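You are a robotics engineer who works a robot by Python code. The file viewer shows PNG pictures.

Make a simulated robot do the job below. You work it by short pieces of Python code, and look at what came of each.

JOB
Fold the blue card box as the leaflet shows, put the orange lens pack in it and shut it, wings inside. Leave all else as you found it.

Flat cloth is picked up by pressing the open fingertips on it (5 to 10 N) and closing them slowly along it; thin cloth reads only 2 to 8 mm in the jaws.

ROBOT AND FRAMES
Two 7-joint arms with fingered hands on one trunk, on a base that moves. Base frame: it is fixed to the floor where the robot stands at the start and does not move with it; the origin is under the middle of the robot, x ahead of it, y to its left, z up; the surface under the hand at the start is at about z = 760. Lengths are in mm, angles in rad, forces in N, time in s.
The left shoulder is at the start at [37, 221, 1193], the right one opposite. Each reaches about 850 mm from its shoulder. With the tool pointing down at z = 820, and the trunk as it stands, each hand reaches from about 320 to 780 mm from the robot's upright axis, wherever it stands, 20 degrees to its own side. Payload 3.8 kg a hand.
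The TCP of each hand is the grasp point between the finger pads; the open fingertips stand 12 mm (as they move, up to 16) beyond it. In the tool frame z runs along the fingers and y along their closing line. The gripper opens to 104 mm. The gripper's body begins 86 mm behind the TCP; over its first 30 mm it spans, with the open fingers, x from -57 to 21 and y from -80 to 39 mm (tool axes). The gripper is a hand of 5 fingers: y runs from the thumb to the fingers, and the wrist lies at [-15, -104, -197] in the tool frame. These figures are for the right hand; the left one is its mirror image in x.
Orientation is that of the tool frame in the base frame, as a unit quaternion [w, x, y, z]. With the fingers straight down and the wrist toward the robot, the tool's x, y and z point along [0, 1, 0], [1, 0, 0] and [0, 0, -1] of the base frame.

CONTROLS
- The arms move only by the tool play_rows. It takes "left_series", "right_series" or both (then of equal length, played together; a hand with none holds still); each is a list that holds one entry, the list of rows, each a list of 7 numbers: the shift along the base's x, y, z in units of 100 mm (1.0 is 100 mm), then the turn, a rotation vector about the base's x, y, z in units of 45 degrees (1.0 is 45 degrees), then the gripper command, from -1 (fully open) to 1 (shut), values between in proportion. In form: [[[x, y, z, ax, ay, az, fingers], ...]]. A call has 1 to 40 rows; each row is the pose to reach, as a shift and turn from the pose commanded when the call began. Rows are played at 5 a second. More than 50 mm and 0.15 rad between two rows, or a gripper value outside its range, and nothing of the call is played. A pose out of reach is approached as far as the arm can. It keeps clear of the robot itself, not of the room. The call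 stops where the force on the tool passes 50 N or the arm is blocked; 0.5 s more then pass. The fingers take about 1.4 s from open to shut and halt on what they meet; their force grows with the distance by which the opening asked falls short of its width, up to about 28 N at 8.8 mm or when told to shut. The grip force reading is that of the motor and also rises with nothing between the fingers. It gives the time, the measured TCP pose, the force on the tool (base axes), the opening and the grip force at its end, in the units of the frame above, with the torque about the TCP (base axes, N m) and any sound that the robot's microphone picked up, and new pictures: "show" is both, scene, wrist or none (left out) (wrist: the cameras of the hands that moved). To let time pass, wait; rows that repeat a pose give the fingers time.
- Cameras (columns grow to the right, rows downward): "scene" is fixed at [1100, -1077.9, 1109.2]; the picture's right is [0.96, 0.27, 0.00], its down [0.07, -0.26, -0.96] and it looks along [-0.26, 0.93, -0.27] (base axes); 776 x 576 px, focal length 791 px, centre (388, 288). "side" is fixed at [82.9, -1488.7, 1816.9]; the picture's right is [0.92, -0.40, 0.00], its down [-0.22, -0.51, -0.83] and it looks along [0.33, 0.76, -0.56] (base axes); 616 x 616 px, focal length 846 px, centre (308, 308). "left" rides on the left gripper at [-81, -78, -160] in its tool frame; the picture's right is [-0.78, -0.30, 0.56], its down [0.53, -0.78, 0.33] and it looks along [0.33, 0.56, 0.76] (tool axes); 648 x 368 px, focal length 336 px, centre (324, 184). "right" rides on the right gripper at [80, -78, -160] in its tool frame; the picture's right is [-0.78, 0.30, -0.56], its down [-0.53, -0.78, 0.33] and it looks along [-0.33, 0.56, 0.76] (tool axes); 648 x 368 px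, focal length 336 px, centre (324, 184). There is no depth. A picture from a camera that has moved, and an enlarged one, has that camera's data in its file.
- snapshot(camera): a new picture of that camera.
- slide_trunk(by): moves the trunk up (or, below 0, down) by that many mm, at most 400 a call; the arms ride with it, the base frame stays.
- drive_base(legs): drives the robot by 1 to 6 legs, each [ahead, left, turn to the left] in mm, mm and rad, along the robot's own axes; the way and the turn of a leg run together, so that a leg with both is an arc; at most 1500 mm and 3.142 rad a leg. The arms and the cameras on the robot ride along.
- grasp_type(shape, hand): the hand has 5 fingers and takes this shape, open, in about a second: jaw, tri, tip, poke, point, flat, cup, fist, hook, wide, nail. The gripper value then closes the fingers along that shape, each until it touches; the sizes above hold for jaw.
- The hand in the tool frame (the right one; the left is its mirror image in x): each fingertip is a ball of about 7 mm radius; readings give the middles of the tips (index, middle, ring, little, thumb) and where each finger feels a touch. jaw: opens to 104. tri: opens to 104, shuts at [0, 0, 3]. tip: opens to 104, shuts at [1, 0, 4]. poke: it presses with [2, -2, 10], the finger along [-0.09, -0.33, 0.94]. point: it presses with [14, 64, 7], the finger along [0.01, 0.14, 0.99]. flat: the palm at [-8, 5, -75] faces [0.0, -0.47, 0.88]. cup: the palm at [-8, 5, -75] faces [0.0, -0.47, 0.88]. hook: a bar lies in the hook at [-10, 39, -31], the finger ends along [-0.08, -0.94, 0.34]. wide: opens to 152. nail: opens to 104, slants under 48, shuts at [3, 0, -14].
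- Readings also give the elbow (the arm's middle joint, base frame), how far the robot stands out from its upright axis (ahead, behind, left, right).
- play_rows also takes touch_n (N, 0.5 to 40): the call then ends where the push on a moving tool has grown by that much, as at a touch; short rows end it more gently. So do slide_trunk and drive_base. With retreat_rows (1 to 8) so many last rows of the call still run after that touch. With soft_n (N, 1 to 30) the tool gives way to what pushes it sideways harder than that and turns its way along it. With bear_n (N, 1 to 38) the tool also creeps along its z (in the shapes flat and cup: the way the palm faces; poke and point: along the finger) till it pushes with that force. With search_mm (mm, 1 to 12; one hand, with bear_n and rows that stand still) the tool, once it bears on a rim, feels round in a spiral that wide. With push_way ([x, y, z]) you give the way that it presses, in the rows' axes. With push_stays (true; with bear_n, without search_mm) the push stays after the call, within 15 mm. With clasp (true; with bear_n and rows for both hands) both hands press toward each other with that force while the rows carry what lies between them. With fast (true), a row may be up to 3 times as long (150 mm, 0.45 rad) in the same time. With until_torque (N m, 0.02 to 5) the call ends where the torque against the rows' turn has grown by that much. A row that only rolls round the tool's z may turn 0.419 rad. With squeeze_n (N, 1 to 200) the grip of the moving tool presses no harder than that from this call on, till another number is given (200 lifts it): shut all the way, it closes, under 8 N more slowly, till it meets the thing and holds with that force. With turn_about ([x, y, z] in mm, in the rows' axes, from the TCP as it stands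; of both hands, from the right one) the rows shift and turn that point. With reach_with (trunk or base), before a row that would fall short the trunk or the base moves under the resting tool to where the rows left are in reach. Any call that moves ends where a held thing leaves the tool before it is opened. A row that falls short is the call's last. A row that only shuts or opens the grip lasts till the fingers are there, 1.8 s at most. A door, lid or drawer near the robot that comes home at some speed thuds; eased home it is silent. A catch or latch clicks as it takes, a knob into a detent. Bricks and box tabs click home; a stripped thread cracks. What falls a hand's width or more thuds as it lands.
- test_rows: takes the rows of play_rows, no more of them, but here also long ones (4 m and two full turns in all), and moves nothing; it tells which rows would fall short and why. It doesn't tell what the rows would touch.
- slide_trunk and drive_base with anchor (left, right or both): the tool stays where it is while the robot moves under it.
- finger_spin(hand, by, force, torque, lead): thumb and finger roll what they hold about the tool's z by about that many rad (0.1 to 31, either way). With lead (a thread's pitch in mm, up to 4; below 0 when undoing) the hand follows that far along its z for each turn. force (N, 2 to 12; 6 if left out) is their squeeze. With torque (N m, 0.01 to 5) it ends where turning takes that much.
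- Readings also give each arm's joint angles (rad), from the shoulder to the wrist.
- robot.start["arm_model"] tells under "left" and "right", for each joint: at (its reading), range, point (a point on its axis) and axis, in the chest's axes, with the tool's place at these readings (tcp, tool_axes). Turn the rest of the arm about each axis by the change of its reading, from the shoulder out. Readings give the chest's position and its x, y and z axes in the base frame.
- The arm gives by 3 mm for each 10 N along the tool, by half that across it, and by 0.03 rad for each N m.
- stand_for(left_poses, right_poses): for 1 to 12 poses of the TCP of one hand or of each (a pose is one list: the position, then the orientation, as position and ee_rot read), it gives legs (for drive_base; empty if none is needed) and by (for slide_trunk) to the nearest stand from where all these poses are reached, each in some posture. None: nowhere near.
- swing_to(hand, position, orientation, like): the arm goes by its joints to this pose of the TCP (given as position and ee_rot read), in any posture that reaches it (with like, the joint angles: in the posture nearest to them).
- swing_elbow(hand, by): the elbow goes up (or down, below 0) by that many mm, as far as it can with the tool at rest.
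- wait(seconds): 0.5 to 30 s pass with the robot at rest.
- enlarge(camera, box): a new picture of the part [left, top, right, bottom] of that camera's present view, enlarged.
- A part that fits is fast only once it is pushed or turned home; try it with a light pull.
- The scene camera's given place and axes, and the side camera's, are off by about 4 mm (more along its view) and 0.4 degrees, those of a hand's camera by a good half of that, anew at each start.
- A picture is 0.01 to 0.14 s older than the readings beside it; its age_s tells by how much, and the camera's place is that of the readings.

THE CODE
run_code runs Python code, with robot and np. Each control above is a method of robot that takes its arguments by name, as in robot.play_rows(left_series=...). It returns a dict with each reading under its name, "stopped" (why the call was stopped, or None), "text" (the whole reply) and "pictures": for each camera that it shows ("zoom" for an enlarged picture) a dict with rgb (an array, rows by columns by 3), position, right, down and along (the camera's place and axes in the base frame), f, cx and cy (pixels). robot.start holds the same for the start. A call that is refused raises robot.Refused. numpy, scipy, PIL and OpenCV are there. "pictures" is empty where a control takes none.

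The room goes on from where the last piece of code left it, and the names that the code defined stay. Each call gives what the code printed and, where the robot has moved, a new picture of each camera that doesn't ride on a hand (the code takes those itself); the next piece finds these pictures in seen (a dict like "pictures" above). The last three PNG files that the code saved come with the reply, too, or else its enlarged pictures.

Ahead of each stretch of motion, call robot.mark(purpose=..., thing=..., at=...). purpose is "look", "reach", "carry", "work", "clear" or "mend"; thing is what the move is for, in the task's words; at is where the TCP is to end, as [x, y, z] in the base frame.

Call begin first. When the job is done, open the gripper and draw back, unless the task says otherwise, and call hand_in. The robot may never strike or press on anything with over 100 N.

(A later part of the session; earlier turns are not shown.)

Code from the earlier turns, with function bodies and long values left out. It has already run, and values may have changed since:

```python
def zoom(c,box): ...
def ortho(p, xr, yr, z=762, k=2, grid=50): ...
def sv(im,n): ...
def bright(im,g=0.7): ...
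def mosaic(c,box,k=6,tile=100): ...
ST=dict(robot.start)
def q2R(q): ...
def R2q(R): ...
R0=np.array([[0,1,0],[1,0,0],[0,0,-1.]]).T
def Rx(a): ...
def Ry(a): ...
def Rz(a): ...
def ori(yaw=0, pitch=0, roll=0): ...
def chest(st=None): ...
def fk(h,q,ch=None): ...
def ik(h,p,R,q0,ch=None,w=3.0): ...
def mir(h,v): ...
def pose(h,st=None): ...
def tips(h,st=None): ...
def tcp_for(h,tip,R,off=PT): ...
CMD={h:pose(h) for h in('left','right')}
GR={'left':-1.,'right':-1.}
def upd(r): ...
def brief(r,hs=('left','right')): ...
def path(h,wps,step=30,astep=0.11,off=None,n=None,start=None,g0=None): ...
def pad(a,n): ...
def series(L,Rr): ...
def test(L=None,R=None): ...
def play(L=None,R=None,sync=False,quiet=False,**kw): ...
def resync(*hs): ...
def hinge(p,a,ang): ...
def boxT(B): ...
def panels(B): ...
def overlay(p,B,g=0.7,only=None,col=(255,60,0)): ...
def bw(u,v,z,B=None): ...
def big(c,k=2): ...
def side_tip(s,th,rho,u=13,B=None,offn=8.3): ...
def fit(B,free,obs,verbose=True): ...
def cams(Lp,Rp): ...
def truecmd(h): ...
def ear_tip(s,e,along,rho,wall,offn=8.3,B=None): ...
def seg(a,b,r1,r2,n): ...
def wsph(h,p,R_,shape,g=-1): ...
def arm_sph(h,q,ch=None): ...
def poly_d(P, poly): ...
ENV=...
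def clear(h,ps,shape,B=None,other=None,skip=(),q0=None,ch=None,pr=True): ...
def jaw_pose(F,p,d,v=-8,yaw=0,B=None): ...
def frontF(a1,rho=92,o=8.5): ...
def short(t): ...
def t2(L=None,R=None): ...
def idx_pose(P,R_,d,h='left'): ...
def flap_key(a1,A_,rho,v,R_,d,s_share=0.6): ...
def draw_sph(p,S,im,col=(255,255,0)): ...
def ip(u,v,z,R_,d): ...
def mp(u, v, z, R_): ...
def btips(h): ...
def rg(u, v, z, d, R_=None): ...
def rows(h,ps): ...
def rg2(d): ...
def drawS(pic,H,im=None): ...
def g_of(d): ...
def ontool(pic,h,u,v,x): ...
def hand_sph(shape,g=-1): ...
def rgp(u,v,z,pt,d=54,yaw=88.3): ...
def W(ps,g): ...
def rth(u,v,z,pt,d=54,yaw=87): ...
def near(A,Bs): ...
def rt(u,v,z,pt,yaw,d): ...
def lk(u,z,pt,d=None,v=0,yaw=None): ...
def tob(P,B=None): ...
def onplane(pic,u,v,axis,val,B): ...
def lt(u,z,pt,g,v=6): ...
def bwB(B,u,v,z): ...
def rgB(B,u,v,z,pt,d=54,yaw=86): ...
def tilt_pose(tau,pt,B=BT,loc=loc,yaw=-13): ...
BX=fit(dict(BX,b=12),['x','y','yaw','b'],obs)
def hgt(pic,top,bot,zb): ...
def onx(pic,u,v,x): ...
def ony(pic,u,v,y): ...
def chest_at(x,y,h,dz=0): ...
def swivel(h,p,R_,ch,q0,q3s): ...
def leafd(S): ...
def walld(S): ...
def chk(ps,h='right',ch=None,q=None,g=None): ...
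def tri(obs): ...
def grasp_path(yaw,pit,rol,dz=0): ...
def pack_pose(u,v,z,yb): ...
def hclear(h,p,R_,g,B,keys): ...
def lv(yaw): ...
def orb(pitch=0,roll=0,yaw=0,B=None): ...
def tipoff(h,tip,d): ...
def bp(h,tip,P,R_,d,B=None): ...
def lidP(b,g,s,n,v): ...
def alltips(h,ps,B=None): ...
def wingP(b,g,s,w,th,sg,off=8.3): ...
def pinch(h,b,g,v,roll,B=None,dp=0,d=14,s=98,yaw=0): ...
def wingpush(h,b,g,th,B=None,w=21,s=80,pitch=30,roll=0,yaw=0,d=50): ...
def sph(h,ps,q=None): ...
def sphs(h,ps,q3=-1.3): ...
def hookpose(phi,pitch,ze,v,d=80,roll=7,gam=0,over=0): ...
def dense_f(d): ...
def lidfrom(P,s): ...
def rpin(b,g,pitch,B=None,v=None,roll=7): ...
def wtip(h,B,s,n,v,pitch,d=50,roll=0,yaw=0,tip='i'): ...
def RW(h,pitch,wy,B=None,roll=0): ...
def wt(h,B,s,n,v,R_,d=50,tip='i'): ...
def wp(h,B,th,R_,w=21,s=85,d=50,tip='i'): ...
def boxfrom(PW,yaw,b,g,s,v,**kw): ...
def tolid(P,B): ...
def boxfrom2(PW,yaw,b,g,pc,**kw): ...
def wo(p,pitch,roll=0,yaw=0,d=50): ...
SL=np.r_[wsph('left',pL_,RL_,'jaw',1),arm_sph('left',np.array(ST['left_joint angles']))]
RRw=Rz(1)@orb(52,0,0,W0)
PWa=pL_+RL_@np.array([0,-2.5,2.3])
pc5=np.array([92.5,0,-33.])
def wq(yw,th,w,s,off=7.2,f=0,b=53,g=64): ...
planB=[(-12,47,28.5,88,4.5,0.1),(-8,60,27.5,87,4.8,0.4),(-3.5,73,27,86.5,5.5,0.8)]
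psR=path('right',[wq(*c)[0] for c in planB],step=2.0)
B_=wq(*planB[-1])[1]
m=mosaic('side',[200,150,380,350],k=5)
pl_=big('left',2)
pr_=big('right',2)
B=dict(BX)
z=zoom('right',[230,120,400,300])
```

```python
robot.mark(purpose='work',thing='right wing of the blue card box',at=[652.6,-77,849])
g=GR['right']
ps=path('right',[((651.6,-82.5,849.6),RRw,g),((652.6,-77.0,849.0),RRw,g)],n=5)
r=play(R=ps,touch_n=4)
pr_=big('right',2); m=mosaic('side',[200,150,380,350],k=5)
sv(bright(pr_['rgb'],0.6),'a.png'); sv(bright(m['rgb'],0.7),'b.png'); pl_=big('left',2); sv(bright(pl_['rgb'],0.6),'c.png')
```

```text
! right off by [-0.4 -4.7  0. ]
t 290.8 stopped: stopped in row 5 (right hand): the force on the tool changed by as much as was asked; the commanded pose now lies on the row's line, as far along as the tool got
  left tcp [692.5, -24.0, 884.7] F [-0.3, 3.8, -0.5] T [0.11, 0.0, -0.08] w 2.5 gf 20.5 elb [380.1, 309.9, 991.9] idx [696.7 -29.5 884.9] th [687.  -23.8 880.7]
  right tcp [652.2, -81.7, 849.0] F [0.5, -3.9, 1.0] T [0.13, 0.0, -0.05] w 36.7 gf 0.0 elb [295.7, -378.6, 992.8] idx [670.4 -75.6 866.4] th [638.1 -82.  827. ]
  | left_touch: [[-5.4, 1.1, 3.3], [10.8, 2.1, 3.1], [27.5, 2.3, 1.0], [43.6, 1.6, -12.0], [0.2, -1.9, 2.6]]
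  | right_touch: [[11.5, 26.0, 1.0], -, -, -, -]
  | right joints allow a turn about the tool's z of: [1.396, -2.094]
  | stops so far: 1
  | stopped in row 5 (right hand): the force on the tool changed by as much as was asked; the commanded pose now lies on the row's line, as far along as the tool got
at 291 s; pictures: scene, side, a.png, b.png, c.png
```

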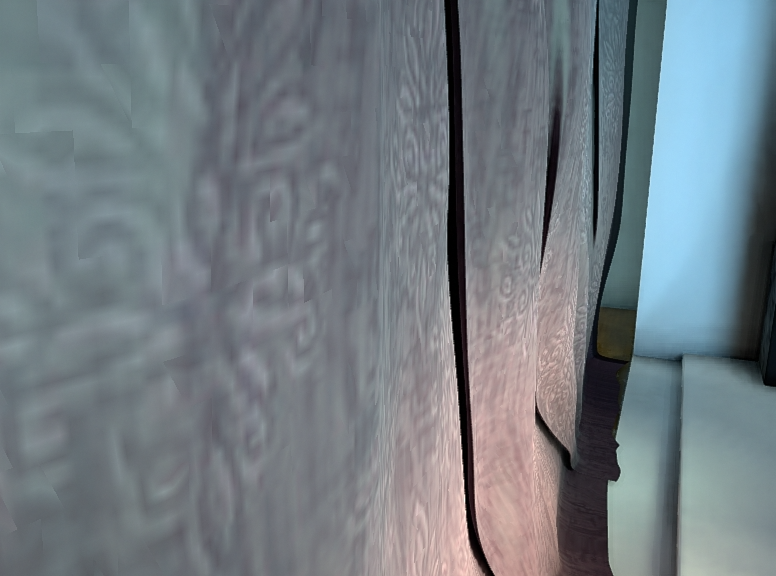

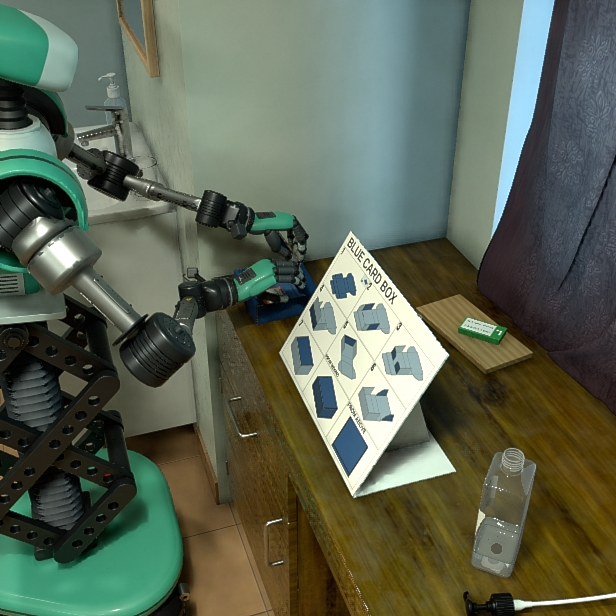

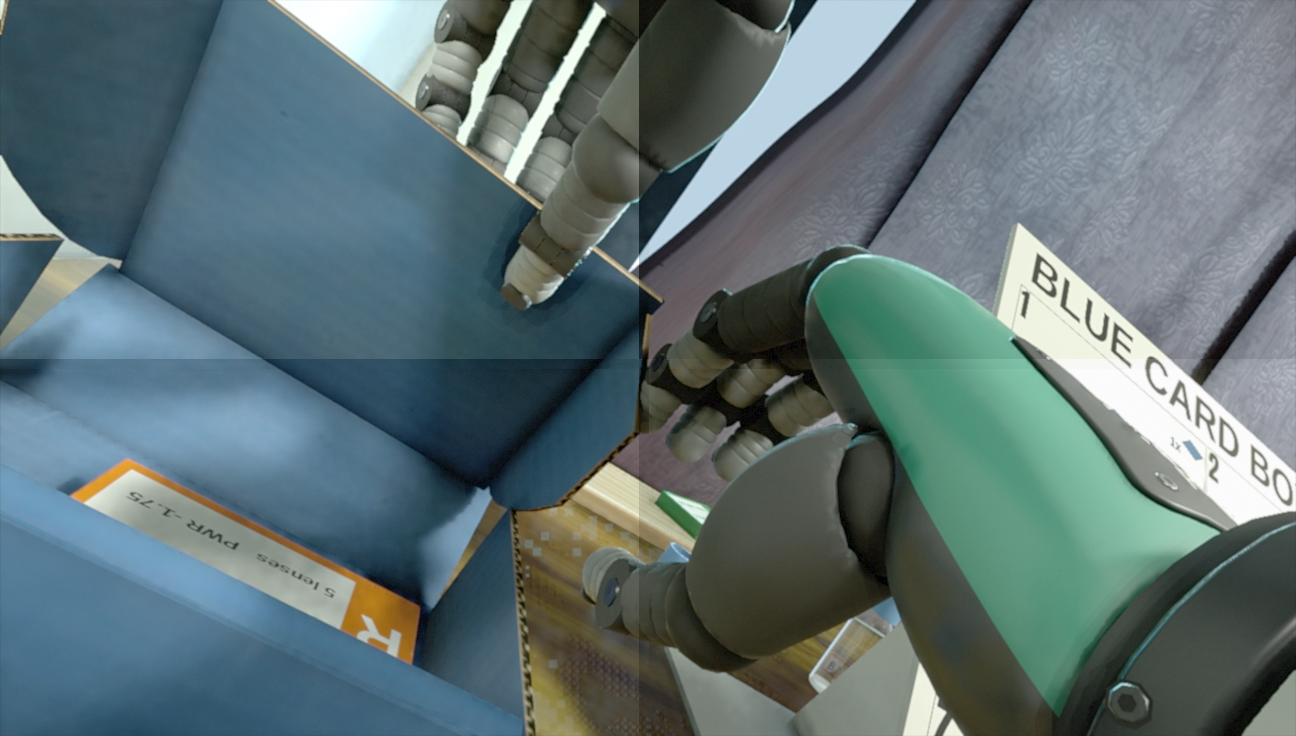

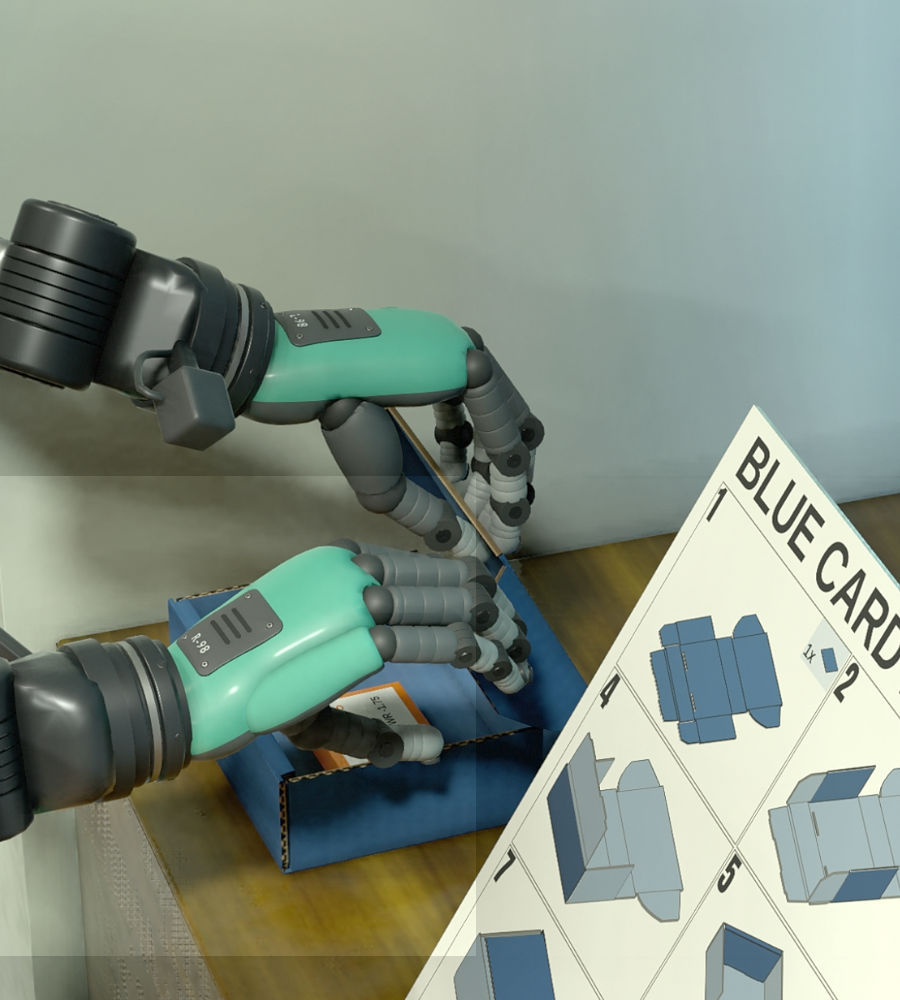

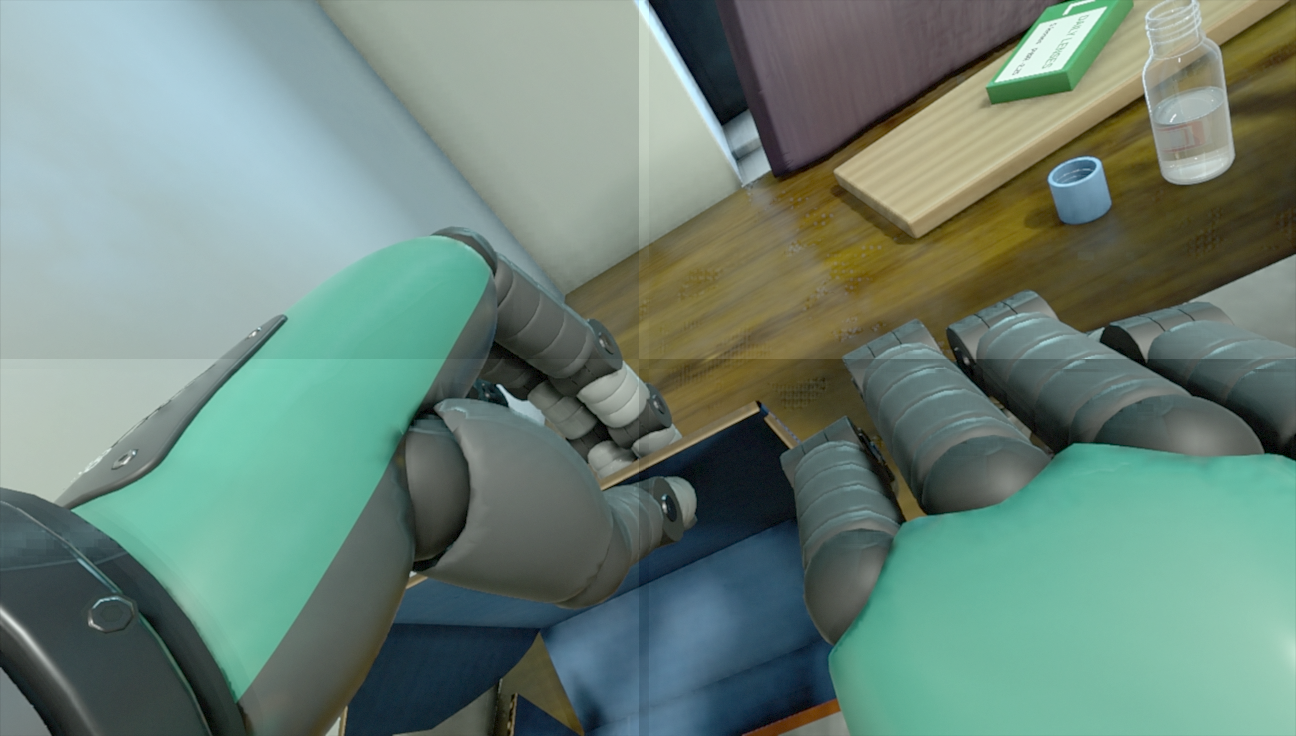

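```python
B=dict(BX); B.update(x=586,y=7,yaw=-2,b=52,l=63,wl=54,wr=72)
obs=[(pr_,'wr',5,640,433),(pr_,'wr',4,563,503),(pr_,'wr',6,647,313),(pr_,'l',2,663,300),(pr_,'b',2,490,488),(pr_,'b',1,110,264),(pr_,'sr',2,515,511),(pr_,'sl',2,60,237),(m,'sr',3,287,780),(m,'sr',0,288,872),(pl_,'l',2,760,402),(pl_,'sl',2,514,696)]
B=fit(B,['x','y','yaw','b','l','wr'],obs)
sv(overlay(pr_,B,only=['sl','sr','b','l','wl','wr','f']),'a.png'); sv(overlay(m,B,only=['sl','sr','b','l','wl','wr','f']),'b.png')
it=tips('right',ST)[0]; print('idx in lid',tolid(it,B))
```

```text
{'x': 587.1, 'y': 13.3, 'yaw': -2.4, 'b': 50.9, 'l': 66.5, 'wr': 70.7} res [0.4, -1.4, -0.2, 1.3, -0.2, -1.6, -0.6, -2.0, 1.6, 3.6, -1.8, 3.5, -1.8, 0.1, -1.3, 4.5, 1.5, -1.4, 2.4, -2.8, -1.8, 3.1, 4.7, 0.8]
idx in lid [ 88.4  26.3 -85.3]
at 291 s; pictures: a.png, b.png
```

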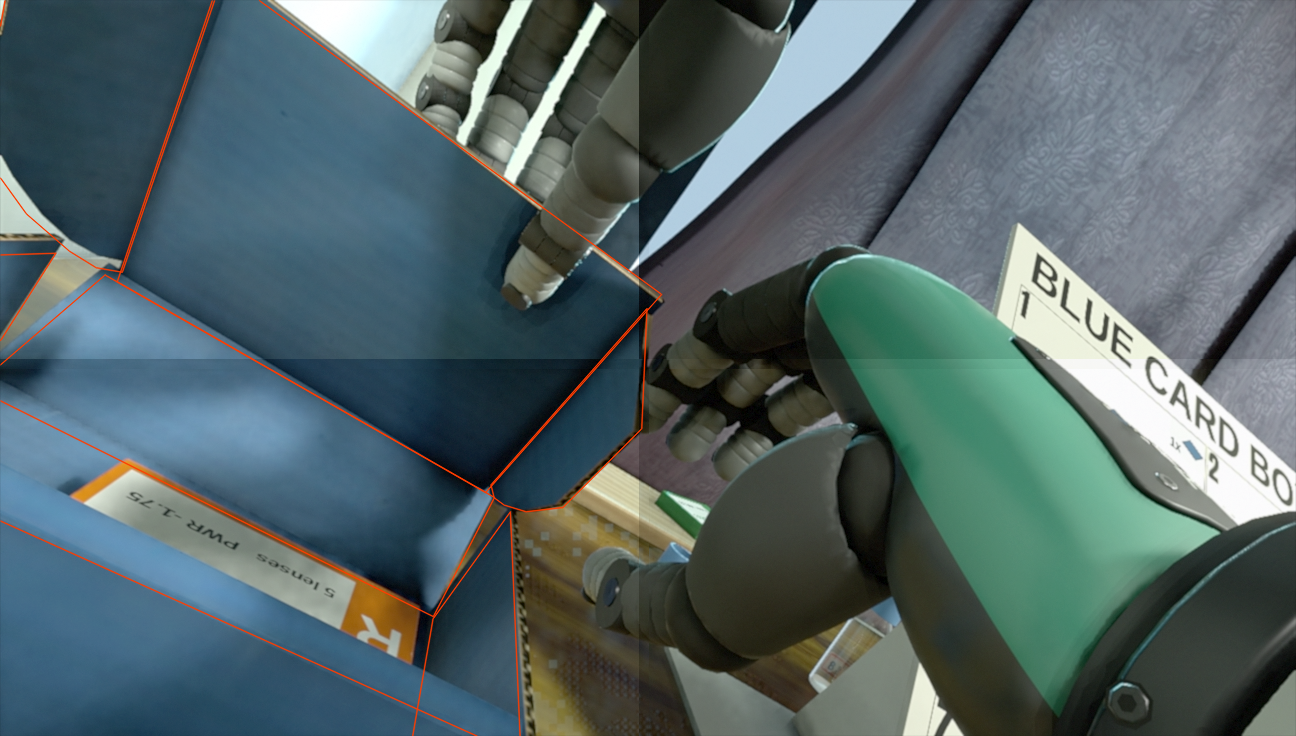

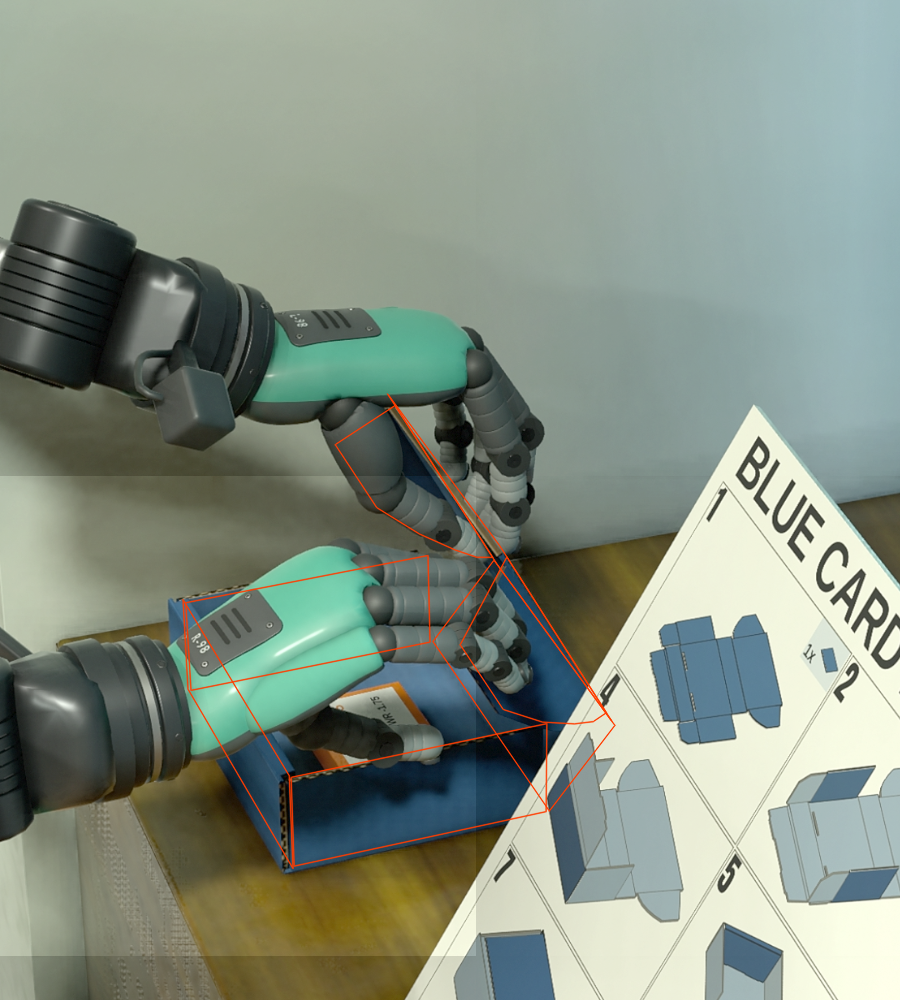

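```python
BX.update(B)
CMD['left']=(np.array([692.5,-24.6,884.8]),CMD['left'][1]); CMD['right']=(np.array([652.1,-81.1,848.8]),RRw)
g=GR['right']
ps=path('right',[((651.6,-70.5,848.3),RRw,g)],n=4)
SL,_,_=sph('left',(CMD['left'][0],CMD['left'][1],1.0))
clear('right',ps,'jaw',BX,SL,skip=('wr',))
r=play(R=ps)
pr_=big('right',2); m=mosaic('side',[200,150,380,350],k=5); pl_=big('left',2)
sv(bright(pr_['rgb'],0.6),'a.png'); sv(bright(m['rgb'],0.7),'b.png'); sv(bright(pl_['rgb'],0.6),'c.png')
```

```text
right {'b_sr': (10, 3), 'b_er': (24, 3), 'b_f': (21, 3), 'b_s': (19, 3), 'b_i': (19, 3), 'b_l': (12, 3), 'other': (24, 3)} q [0.79, 0.57, -1.53, 1.77, -0.91, -1.19, 1.84] elb [ 301.1 -372.8  992. ]
t 292.1 stopped: None
  left tcp [692.7, -23.5, 884.6] F [-2.0, 4.3, -0.2] T [0.06, 0.0, -0.14] w 2.5 gf 19.7 elb [380.1, 309.9, 991.9] idx [698.8 -28.9 884.1] th [687.2 -23.3 880.6]
  right tcp [652.2, -72.4, 848.4] F [0.5, -3.4, 1.5] T [0.15, 0.04, -0.06] w 36.7 gf 0.1 elb [302.8, -374.3, 991.2] idx [670.4 -66.3 865.8] th [638.1 -72.7 826.4]
  | left_touch: [[-5.1, 1.4, 3.0], [10.5, 2.9, 3.2], [27.4, 1.9, 1.5], [43.2, 1.8, -12.0], [1.1, -1.7, 2.2]]
  | right_touch: [[12.8, 29.2, -0.7], -, -, -, -]
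  | right joints allow a turn about the tool's z of: [1.396, -2.094]
  | stops so far: 1
at 292 s; pictures: scene, side, a.png, b.png, c.png
```

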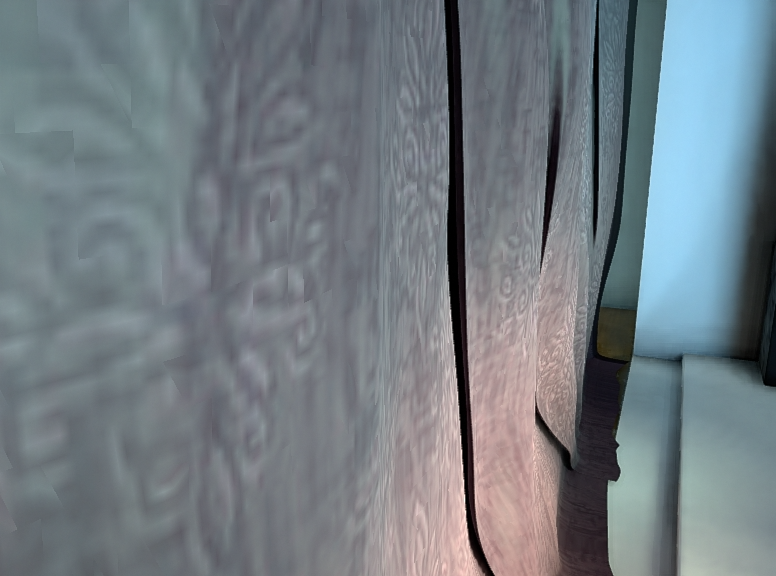

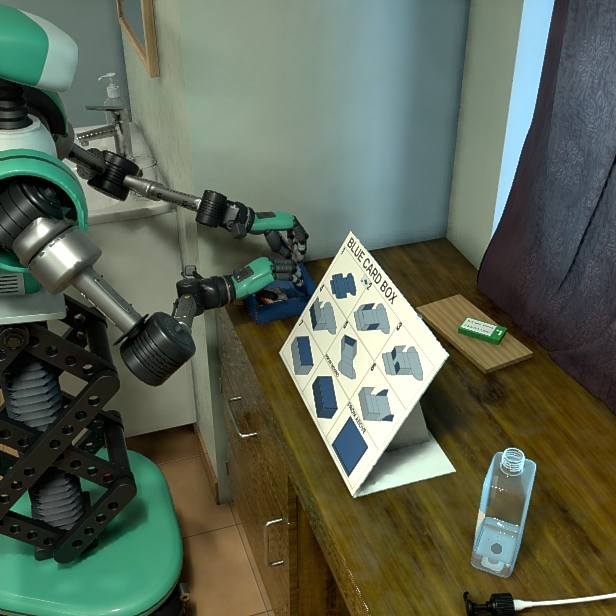

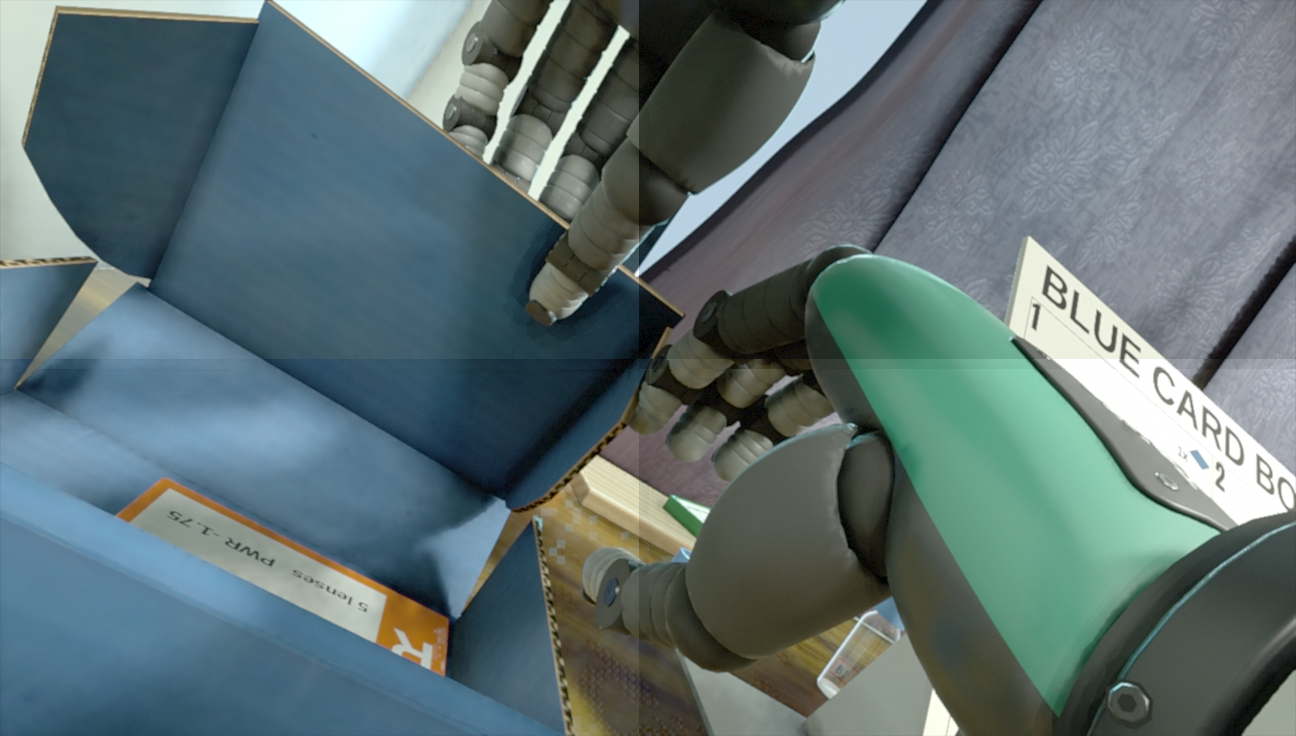

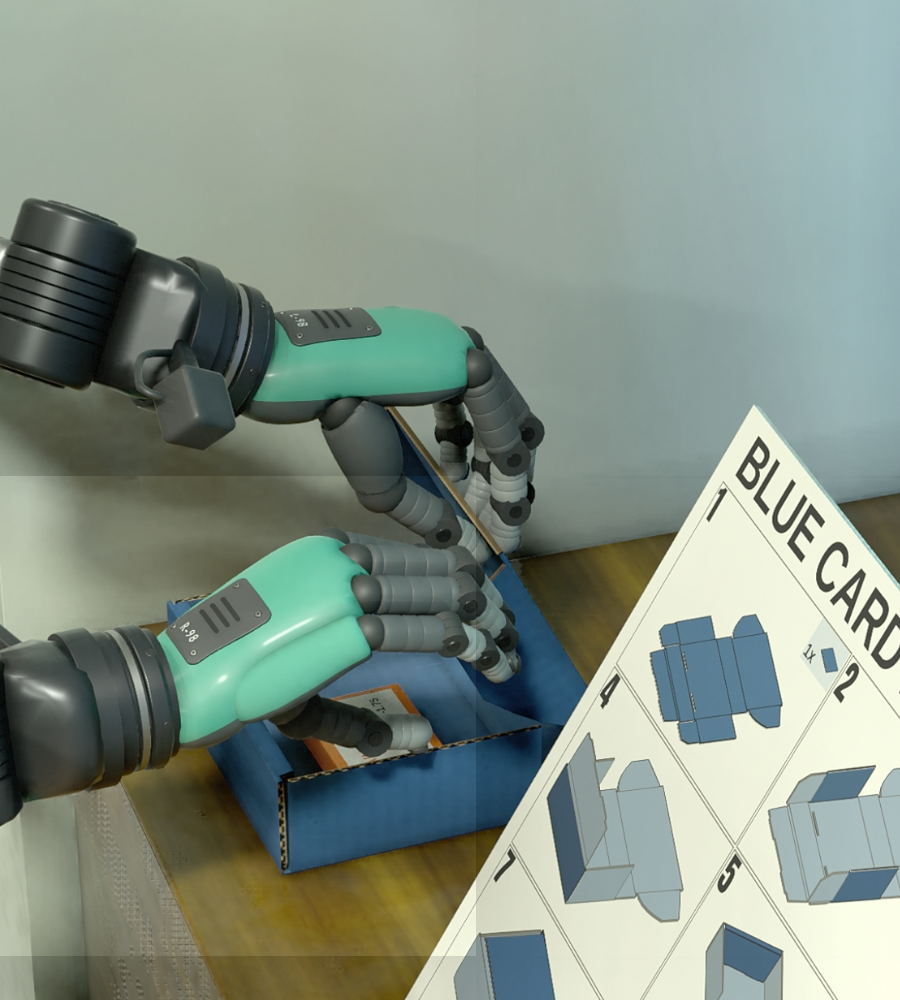

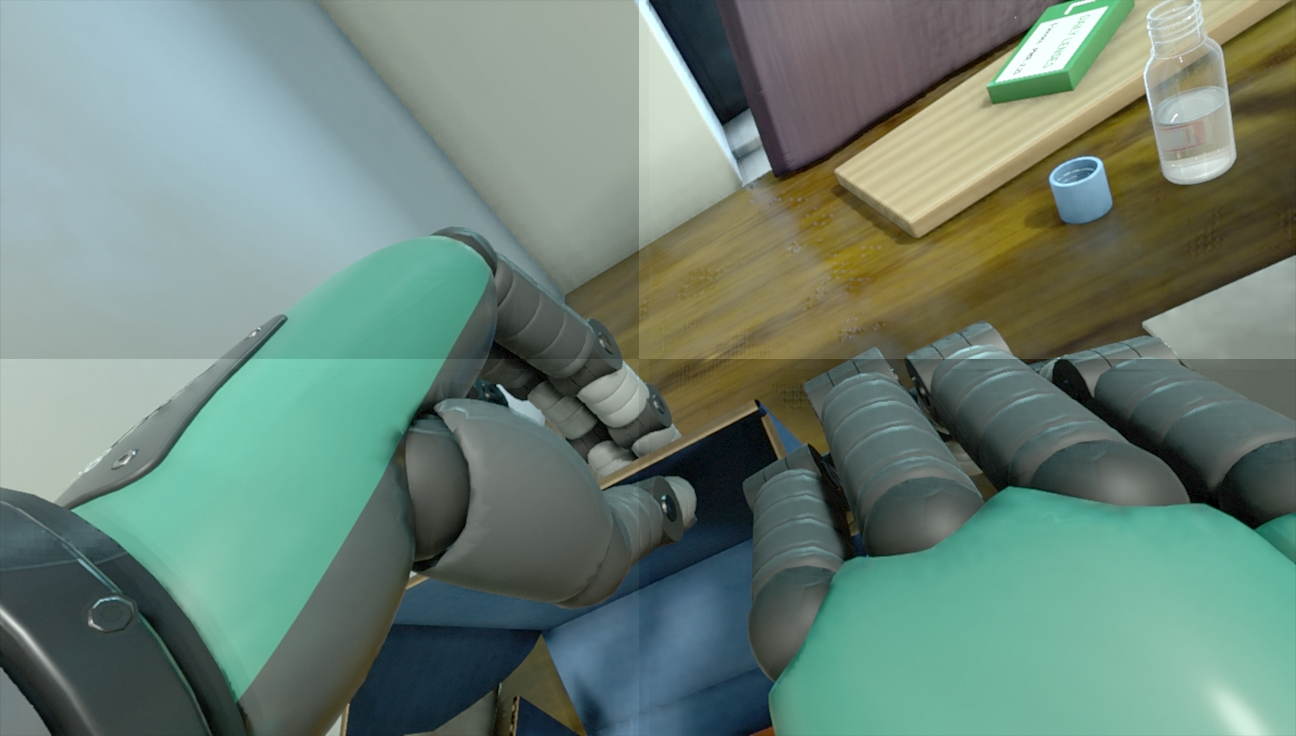

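```python
B=dict(BX); B.update(wr=88)
obs=[(pr_,'wr',5,626,420),(pr_,'wr',4,553,491),(pr_,'wr',6,669,329),(pr_,'l',2,684,316),(pr_,'l',1,268,1),(pr_,'b',2,510,503),(pr_,'b',1,137,283),(pr_,'sr',2,537,517),(pr_,'sl',2,95,260),(pr_,'wl',5,55,8),(pr_,'wl',4,24,144),(pr_,'wl',6,257,20),(m,'sr',3,285,781),(m,'sr',0,287,872),(pl_,'l',2,758,401),(pl_,'sl',2,515,698)]
B=fit(B,['x','y','z','yaw','b','l','wr','wl'],obs)
sv(overlay(pr_,B,only=['sl','sr','b','l','wl','wr','f']),'a.png'); sv(overlay(pl_,B,only=['sl','sr','b','l','wl','wr','f']),'b.png')
it=tips('right',ST)[0]; print('idx in lid',tolid(it,B))
```

```text
{'x': 584.2, 'y': 10.8, 'z': 765.1, 'yaw': -1.9, 'b': 44.0, 'l': 72.5, 'wr': 93.5, 'wl': 40.9} res [0.4, -0.8, -1.3, 2.2, 0.3, -2.2, 0.2, -2.3, -0.7, -0.2, 1.8, 1.2, -0.4, 2.4, 1.3, 0.2, -0.6, 0.4, -0.3, -0.8, -1.1, 0.8, 0.2, 1.3, 1.1, -2.6, 1.5, -3.4, -0.1, 0.3, 3.3, 1.5]
idx in lid [ 89.3  29.8 -74.2]
at 292 s; pictures: a.png, b.png
```

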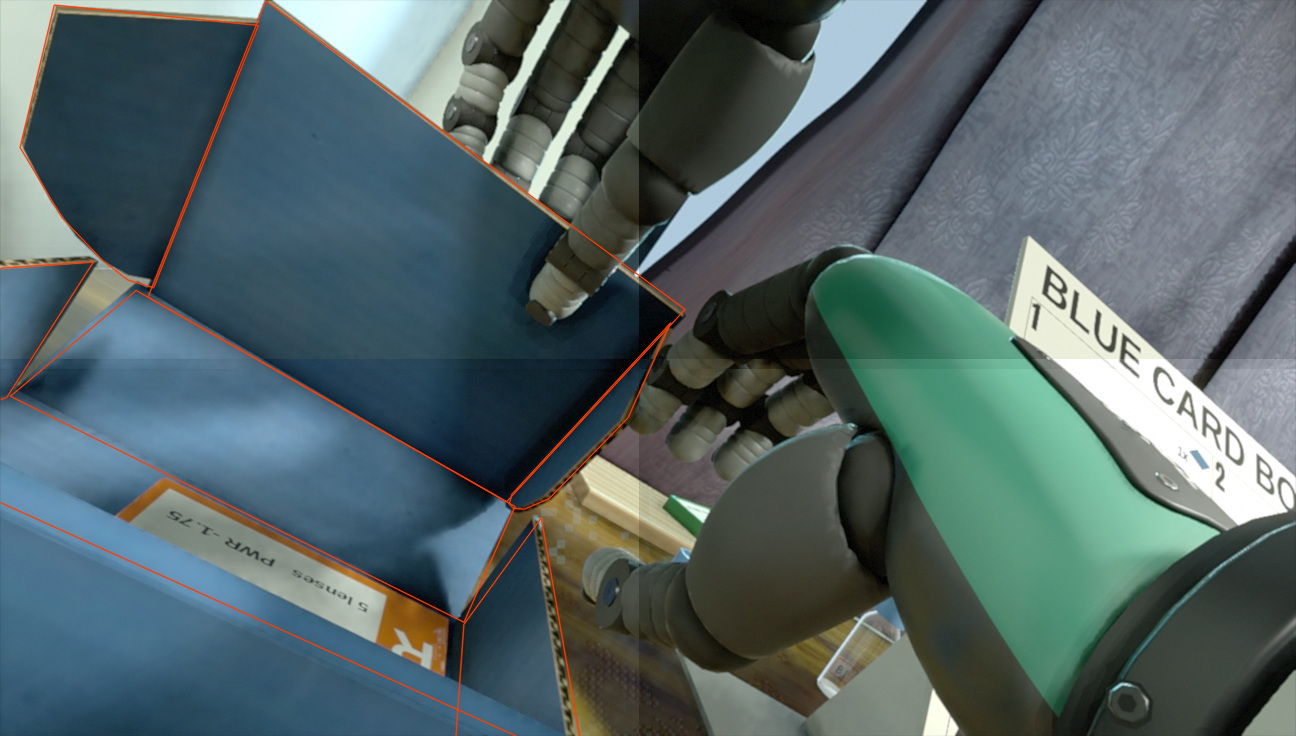

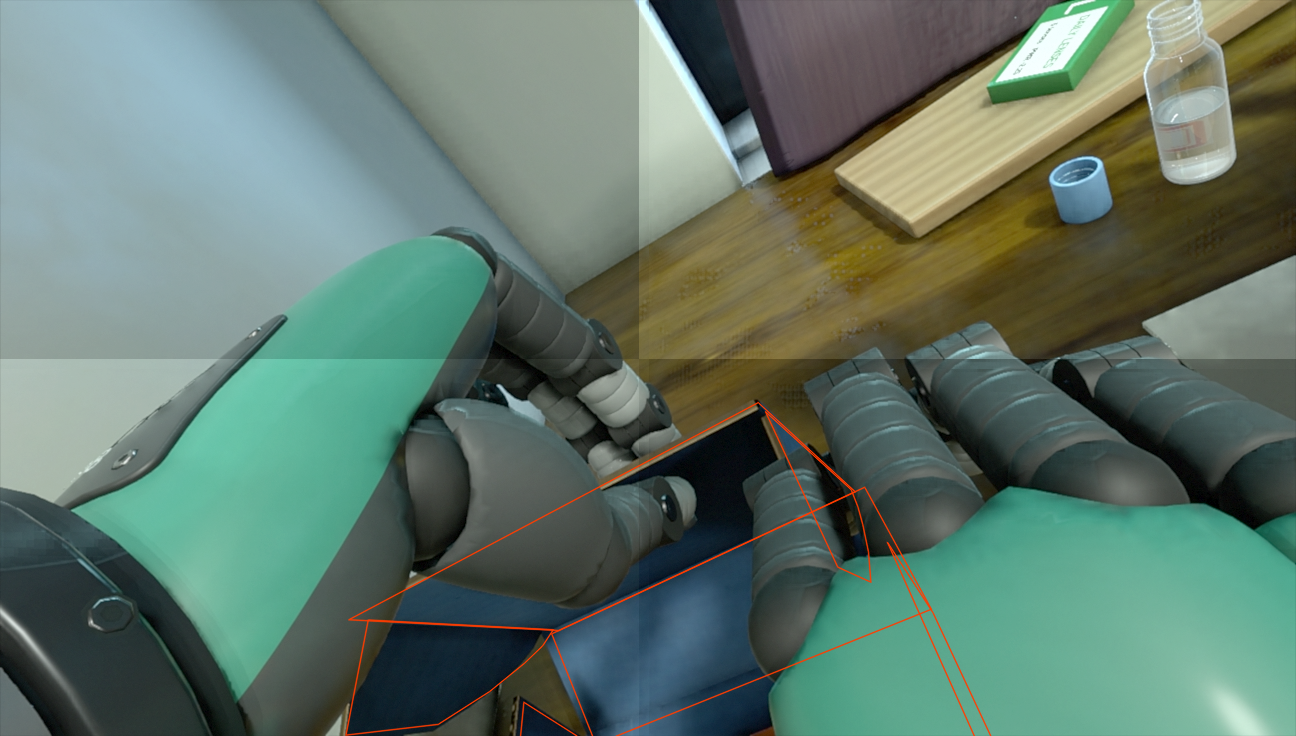

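```python
Bnow=dict(B)
print(ENV.keys())
def Rc(h,p,psi,yaw=0,roll=0):
    sg=1 if h=='left' else -1
    return Rz(yaw)@Ry(-p)@Rx(-sg*roll)@Rz(-sg*psi)@R0
def cg(h,B,th,w,s,off,p,psi,d,roll=0):
    sg=1 if h=='left' else -1
    return bp(h,'t',wingP(B['b'],B['l'],s,w,th,sg,off),Rc(h,p,psi,B['yaw'],roll),d,B)
Bt=dict(BX,x=590,y=-20,yaw=-3,z=762,b=55,l=64,wl=92,wr=92)
for h in('left','right'):
    ps=cg(h,Bt,92,25,82,8.3,38,30,40); print(h,ps[0].round(0)); print(ps[1].round(2))
    print(hclear(h,*ps,Bt,['l','wl','wr','sl','sr','f','b']))
    print([tolid(ps[0]+ps[1]@tipoff(h,t,40),Bt).tolist() for t in 'imrt'])
print(np.round(wsph('right',np.zeros(3),np.eye(3),'jaw',g_of(40)),0).tolist())
```

```text
dict_keys(['leaflet', 'wallside', 'wallfront', 'desk'])
left [692.  44. 874.]
[[ 0.4  0.7  0.6]
 [ 0.8 -0.5 -0. ]
 [ 0.3  0.5 -0.8]]
{'l': -2.4, 'wl': -0.3, 'wr': 105.7, 'sl': 44.1, 'sr': 140.0, 'f': 78.3, 'b': 77.1}
[[85.5, -6.2, 53.7], [87.3, -14.5, 68.4], [92.3, -23.2, 82.7], [82.0, 25.3, 78.9]]
right [685. -94. 874.]
[[-0.3  0.7  0.6]
 [ 0.9  0.5 -0. ]
 [-0.3  0.5 -0.8]]
{'l': -2.4, 'wl': 105.7, 'wr': -0.3, 'sl': 140.0, 'sr': 44.1, 'f': 78.3, 'b': 77.1}
[[85.5, -6.2, -53.7], [87.3, -14.5, -68.4], [92.3, -23.2, -82.7], [82.0, 25.3, -78.9]]
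[[82.0, -82.0, -165.0, 24.0], [88.0, -92.0, -178.0, 22.0], [45.0, -78.0, -160.0, 14.0], [-15.0, -104.0, -197.0, 40.0], [10.0, -104.0, -197.0, 36.0], [-40.0, -104.0, -197.0, 36.0], [-15.0, -85.0, -170.0, 42.0], [-15.0, -66.0, -146.0, 42.0], [2.0, -45.0, -118.0, 19.0], [2.0, -24.0, -107.0, 18.0], [2.0, -3.0, -95.0, 16.0], [2.0, 18.0, -84.0, 15.0], [-15.0, -45.0, -118.0, 19.0], [-16.0, -24.0, -107.0, 18.0], [-16.0, -3.0, -95.0, 16.0], [-17.0, 18.0, -84.0, 15.0], [-34.0, -45.0, -118.0, 19.0], [-36.0, -24.0, -107.0, 18.0], [-37.0, -3.0, -95.0, 16.0], [-39.0, 18.0, -84.0, 15.0], [6.0, 26.0, -74.0, 11.0], [6.0, 35.0, -52.0, 10.0], [6.0, 44.0, -31.0, 10.0], [6.0, 44.0, -31.0, 10.0], [6.0, 38.0, -20.0, 9.0], [6.0, 33.0, -8.0, 8.0], [6.0, 33.0, -8.0, 8.0], [6.0, 26.0, -2.0, 8.0], [6.0, 20.0, 4.0, 7.0], [-11.0, 26.0, -74.0, 11.0], [-11.0, 36.0, -52.0, 10.0], [-11.0, 47.0, -31.0, 10.0], [-11.0, 47.0, -31.0, 10.0], [-11.0, 41.0, -20.0, 9.0], [-11.0, 36.0, -8.0, 8.0], [-11.0, 36.0, -8.0, 8.0], [-11.0, 28.0, -2.0, 8.0], [-11.0, 20.0, 4.0, 7.0], [-28.0, 26.0, -74.0, 11.0], [-28.0, 35.0, -54.0, 10.0], [-28.0, 45.0, -35.0, 10.0], [-28.0, 45.0, -35.0, 10.0], [-28.0, 39.0, -24.0, 9.0], [-28.0, 34.0, -12.0, 8.0], [-28.0, 34.0, -12.0, 8.0], [-28.0, 27.0, -6.0, 8.0], [-28.0, 20.0, 0.0, 7.0], [-43.0, 26.0, -80.0, 11.0], [-43.0, 34.0, -64.0, 10.0], [-43.0, 42.0, -48.0, 10.0], [-43.0, 42.0, -48.0, 10.0], [-43.0, 36.0, -37.0, 9.0], [-43.0, 31.0, -26.0, 8.0], [-43.0, 31.0, -26.0, 8.0], [-43.0, 25.0, -19.0, 8.0], [-43.0, 20.0, -13.0, 7.0], [5.0, -35.0, -95.0, 16.0], [2.0, -37.0, -74.0, 15.0], [0.0, -38.0, -52.0, 14.0], [0.0, -38.0, -52.0, 12.0], [0.0, -36.0, -41.0, 11.0], [0.0, -34.0, -30.0, 10.0], [0.0, -32.0, -19.0, 10.0], [0.0, -32.0, -19.0, 10.0], [0.0, -28.0, -12.0, 9.0], [0.0, -24.0, -5.0, 8.0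], [0.0, -20.0, 2.0, 7.0]]
at 292 s; pictures: none, as the robot has not moved
```

```python
def evalD(Bb,p,psi,d,roll=0,pr=True):
    stages=[(48,58,45,27,84,14,p),(56,64,60,26,84,8.3,p),(56,64,93,26,84,6.5,p),(64,71,93,26,84,6.5,p+4),(78,80,90,26,84,7,p+10)]
    out=[]; qq={}
    for b,g,th,w,s,off,pp in stages:
        Bq=dict(Bb,b=b,l=g,wl=th,wr=th); SS={}; row=[]
        for h in('left','right'):
            ps=cg(h,Bq,th,w,s,off,pp,psi,d,roll)
            S,e,q=sph(h,ps,qq.get(h)); qq[h]=q; SS[h]=S
            hc=hclear(h,*ps,Bq,['l','s'+h[0],'f','w'+h[0]])
            row.append((round(e),round(walld(S)) if h=='left' else round(leafd(S)),round((poly_d(S[:,:3],ENV['desk'])-S[:,3]).min()),list(hc.values())))
        A,C=SS['left'],SS['right']
        dd=(np.linalg.norm(A[:,None,:3]-C[None,:,:3],axis=2)-A[:,None,3]-C[None,:,3]).min()
        out.append((row,round(dd)))
        if pr: print('  ',(b,g,th),'L',row[0],'R',row[1],'hands',round(dd))
    if pr: print('   q',{h:np.round(q,2).tolist() for h,q in qq.items()})
    return out
for (x,y,yaw,p,psi) in[(590,-15,-3,38,30),(590,-15,0,42,33),(580,-20,0,42,33)]:
    print(x,y,yaw,p,psi); evalD(dict(Bt,x=x,y=y,yaw=yaw),p,psi,44)
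```

```text
590 -15 -3 38 30
   (48, 58, 45) L (0, -34, 109, [15.4, 63.1, 113.3, -1.0]) R (0, 40, 109, [15.4, 63.1, 113.3, -1.0]) hands 71
   (56, 64, 60) L (0, -28, 99, [8.0, 50.5, 86.1, -1.5]) R (0, 59, 99, [8.0, 50.5, 86.1, -1.5]) hands 53
   (56, 64, 93) L (0, -12, 95, [0.1, 44.6, 76.6, -2.1]) R (0, 73, 95, [0.1, 44.6, 76.6, -2.1]) hands 23
   (64, 71, 93) L (0, 6, 80, [0.1, 29.2, 50.7, -2.1]) R (0, 69, 80, [0.1, 29.2, 50.7, -2.1]) hands 23
   (78, 80, 90) L (0, 22, 50, [-2.1, -0.1, 12.1, -1.6]) R (0, 66, 50, [-2.1, -0.1, 12.1, -1.6]) hands 27
   q {'left': [0.57, 0.86, -1.26, 1.95, -0.89, -0.81, 1.4], 'right': [1.03, 0.72, -1.77, 1.87, -0.77, -0.98, 1.56]}
590 -15 0 42 33
   (48, 58, 45) L (0, -35, 109, [13.1, 63.1, 110.2, -1.3]) R (0, 45, 109, [13.1, 63.1, 110.2, -1.3]) hands 81
   (56, 64, 60) L (0, -19, 99, [6.2, 50.5, 83.4, -1.7]) R (0, 61, 99, [6.2, 50.5, 83.4, -1.7]) hands 63
   (56, 64, 93) L (0, -3, 95, [-1.7, 44.6, 74.4, -2.1]) R (0, 76, 95, [-1.7, 44.6, 74.4, -2.1]) hands 33
   (64, 71, 93) L (0, 18, 80, [-1.2, 29.2, 48.8, -2.1]) R (0, 77, 80, [-1.2, 29.2, 48.8, -2.1]) hands 33
   (78, 80, 90) L (0, 28, 50, [-2.7, -0.1, 10.4, -1.6]) R (0, 73, 50, [-2.7, -0.1, 10.4, -1.6]) hands 37
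   q {'left': [0.56, 0.85, -1.3, 1.94, -0.99, -0.88, 1.41], 'right': [1.05, 0.72, -1.8, 1.83, -0.91, -0.92, 1.61]}
580 -20 0 42 33
   (48, 58, 45) L (0, -31, 109, [13.1, 63.1, 110.2, -1.3]) R (0, 44, 109, [13.1, 63.1, 110.2, -1.3]) hands 81
   (56, 64, 60) L (0, -7, 99, [6.2, 50.5, 83.4, -1.7]) R (0, 58, 99, [6.2, 50.5, 83.4, -1.7]) hands 63
   (56, 64, 93) L (0, 7, 95, [-1.7, 44.6, 74.4, -2.1]) R (0, 73, 95, [-1.7, 44.6, 74.4, -2.1]) hands 33
   (64, 71, 93) L (0, 29, 80, [-1.2, 29.2, 48.8, -2.1]) R (0, 71, 80, [-1.2, 29.2, 48.8, -2.1]) hands 33
   (78, 80, 90) L (0, 37, 50, [-2.7, -0.1, 10.4, -1.6]) R (0, 68, 50, [-2.7, -0.1, 10.4, -1.6]) hands 37
   q {'left': [0.56, 0.84, -1.32, 1.96, -0.99, -0.91, 1.4], 'right': [1.03, 0.75, -1.8, 1.87, -0.93, -0.93, 1.61]}
at 292 s; pictures: none, as the robot has not moved
```

```python
def evalD2(Bb,p,psiL,psiR,dL,dR,pr=True):
    stages=[(44,54,42,26,84,16,p),(56,64,60,25,84,8.3,p),(56,64,93,25,84,6.5,p),(64,71,93,25,84,6.5,p+4),(76,78,90,25,84,7,p+8)]
    res=[]; qq={}
    for b,g,th,w,s,off,pp in stages:
        Bq=dict(Bb,b=b,l=g,wl=th,wr=th); SS={}; row=[]
        for h,psi,d in(('left',psiL,dL),('right',psiR,dR)):
            ps=cg(h,Bq,th,w,s,off,pp,psi,d)
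            S,e,q=sph(h,ps,qq.get(h)); qq[h]=q; SS[h]=S
            hc=hclear(h,*ps,Bq,['l','s'+h[0],'f','w'+h[0]])
            row.append((round(e),round(walld(S)) if h=='left' else round(leafd(S)),list(hc.values())))
        A,C=SS['left'],SS['right']
        dd=(np.linalg.norm(A[:,None,:3]-C[None,:,:3],axis=2)-A[:,None,3]-C[None,:,3]).min()
        res.append((row[0][1],row[1][1],round(dd),max(row[0][0],row[1][0])))
        if pr: print('  ',(b,g,th),'L',row[0],'R',row[1],'hands',round(dd))
    res=np.array(res)
    if pr: print('   q',{h:np.round(q,2).tolist() for h,q in qq.items()})
    return res[:,0].min(),res[:,1].min(),res[:,2].min(),res[:,3].max()
for x,y,yaw in[(585,-25,5),(585,-35,5),(585,-25,12),(585,-35,12),(600,-35,12),(600,-30,18),(575,-35,8)]:
    for p,pl,pr2 in[(42,30,30),(42,22,38),(50,25,35)]:
        print((x,y,yaw),(p,pl,pr2),[int(a) for a in evalD2(dict(Bt,x=x,y=y,yaw=yaw),p,pl,pr2,46,46,pr=False)])
```

```text
(585, -25, 5) (42, 30, 30) [-21, 30, 22, 0]
(585, -25, 5) (42, 22, 38) [-12, 32, 24, 0]
(585, -25, 5) (50, 25, 35) [-13, 34, 23, 0]
(585, -35, 5) (42, 30, 30) [-11, 23, 22, 0]
(585, -35, 5) (42, 22, 38) [-2, 24, 24, 0]
(585, -35, 5) (50, 25, 35) [-3, 27, 23, 0]
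(585, -25, 12) (42, 30, 30) [-11, 29, 22, 0]
(585, -25, 12) (42, 22, 38) [0, 29, 24, 0]
(585, -25, 12) (50, 25, 35) [5, 29, 23, 0]
(585, -35, 12) (42, 30, 30) [-2, 21, 22, 0]
(585, -35, 12) (42, 22, 38) [9, 21, 24, 0]
(585, -35, 12) (50, 25, 35) [13, 22, 23, 0]
(600, -35, 12) (42, 30, 30) [-4, 13, 22, 0]
(600, -35, 12) (42, 22, 38) [6, 13, 24, 0]
(600, -35, 12) (50, 25, 35) [7, 13, 23, 0]
(600, -30, 18) (42, 30, 30) [2, 12, 22, 0]
(600, -30, 18) (42, 22, 38) [0, 9, 24, 0]
(600, -30, 18) (50, 25, 35) [5, 8, 23, 0]
(575, -35, 8) (42, 30, 30) [-6, 28, 22, 0]
(575, -35, 8) (42, 22, 38) [4, 30, 24, 0]
(575, -35, 8) (50, 25, 35) [8, 32, 23, 0]
at 292 s; pictures: none, as the robot has not moved
```

```python
for x,y,yaw in[(582,5,4),(578,-10,6),(578,-20,8),(570,-20,8),(578,-30,8)]:
    Bq=dict(Bt,x=x,y=y,yaw=yaw,b=42,l=52,wl=45,wr=45); out=[]
    for p,psi in[(50,0),(50,8),(50,15),(58,15),(50,22)]:
        ps=cg('left',Bq,45,25,84,14,p,psi,44); S,e,q=sph('left',ps)
        dw=np.minimum(poly_d(S[:,:3],ENV['wallside']),poly_d(S[:,:3],ENV['wallfront']))-S[:,3]
        out.append((p,psi,round(dw.min()),int(dw.argmin()),round(e),min(hclear('left',*ps,Bq,['wl','l']).values())))
    ps=cg('right',Bq,45,25,84,14,38,30,44); S,e,q=sph('right',ps)
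    print((x,y,yaw),out,'R leaf',round(leafd(S)))
```

```text
(582, 5, 4) [(50, 0, -13, 19, 0, -7.5), (50, 8, -17, 5, 0, -7.4), (50, 15, -26, 5, 0, -6.8), (58, 15, -18, 5, 0, -6.2), (50, 22, -31, 5, 0, -6.0)] R leaf 54
(578, -10, 6) [(50, 0, -7, 52, 0, -7.5), (50, 8, -1, 55, 0, -7.4), (50, 15, -7, 5, 0, -6.8), (58, 15, -1, 5, 0, -6.2), (50, 22, -16, 5, 0, -6.0)] R leaf 44
(578, -20, 8) [(50, 0, -2, 52, 0, -7.5), (50, 8, 4, 55, 0, -7.4), (50, 15, 6, 5, 0, -6.8), (58, 15, 11, 55, 0, -6.2), (50, 22, -4, 5, 0, -6.0)] R leaf 36
(570, -20, 8) [(50, 0, -1, 52, 0, -7.5), (50, 8, 5, 55, 0, -7.4), (50, 15, 10, 55, 0, -6.8), (58, 15, 12, 55, 0, -6.2), (50, 22, 2, 5, 0, -6.0)] R leaf 41
(578, -30, 8) [(50, 0, 8, 52, 0, -7.5), (50, 8, 14, 55, 0, -7.4), (50, 15, 14, 5, 0, -6.8), (58, 15, 20, 5, 0, -6.2), (50, 22, 5, 5, 0, -6.0)] R leaf 29
at 292 s; pictures: none, as the robot has not moved
```

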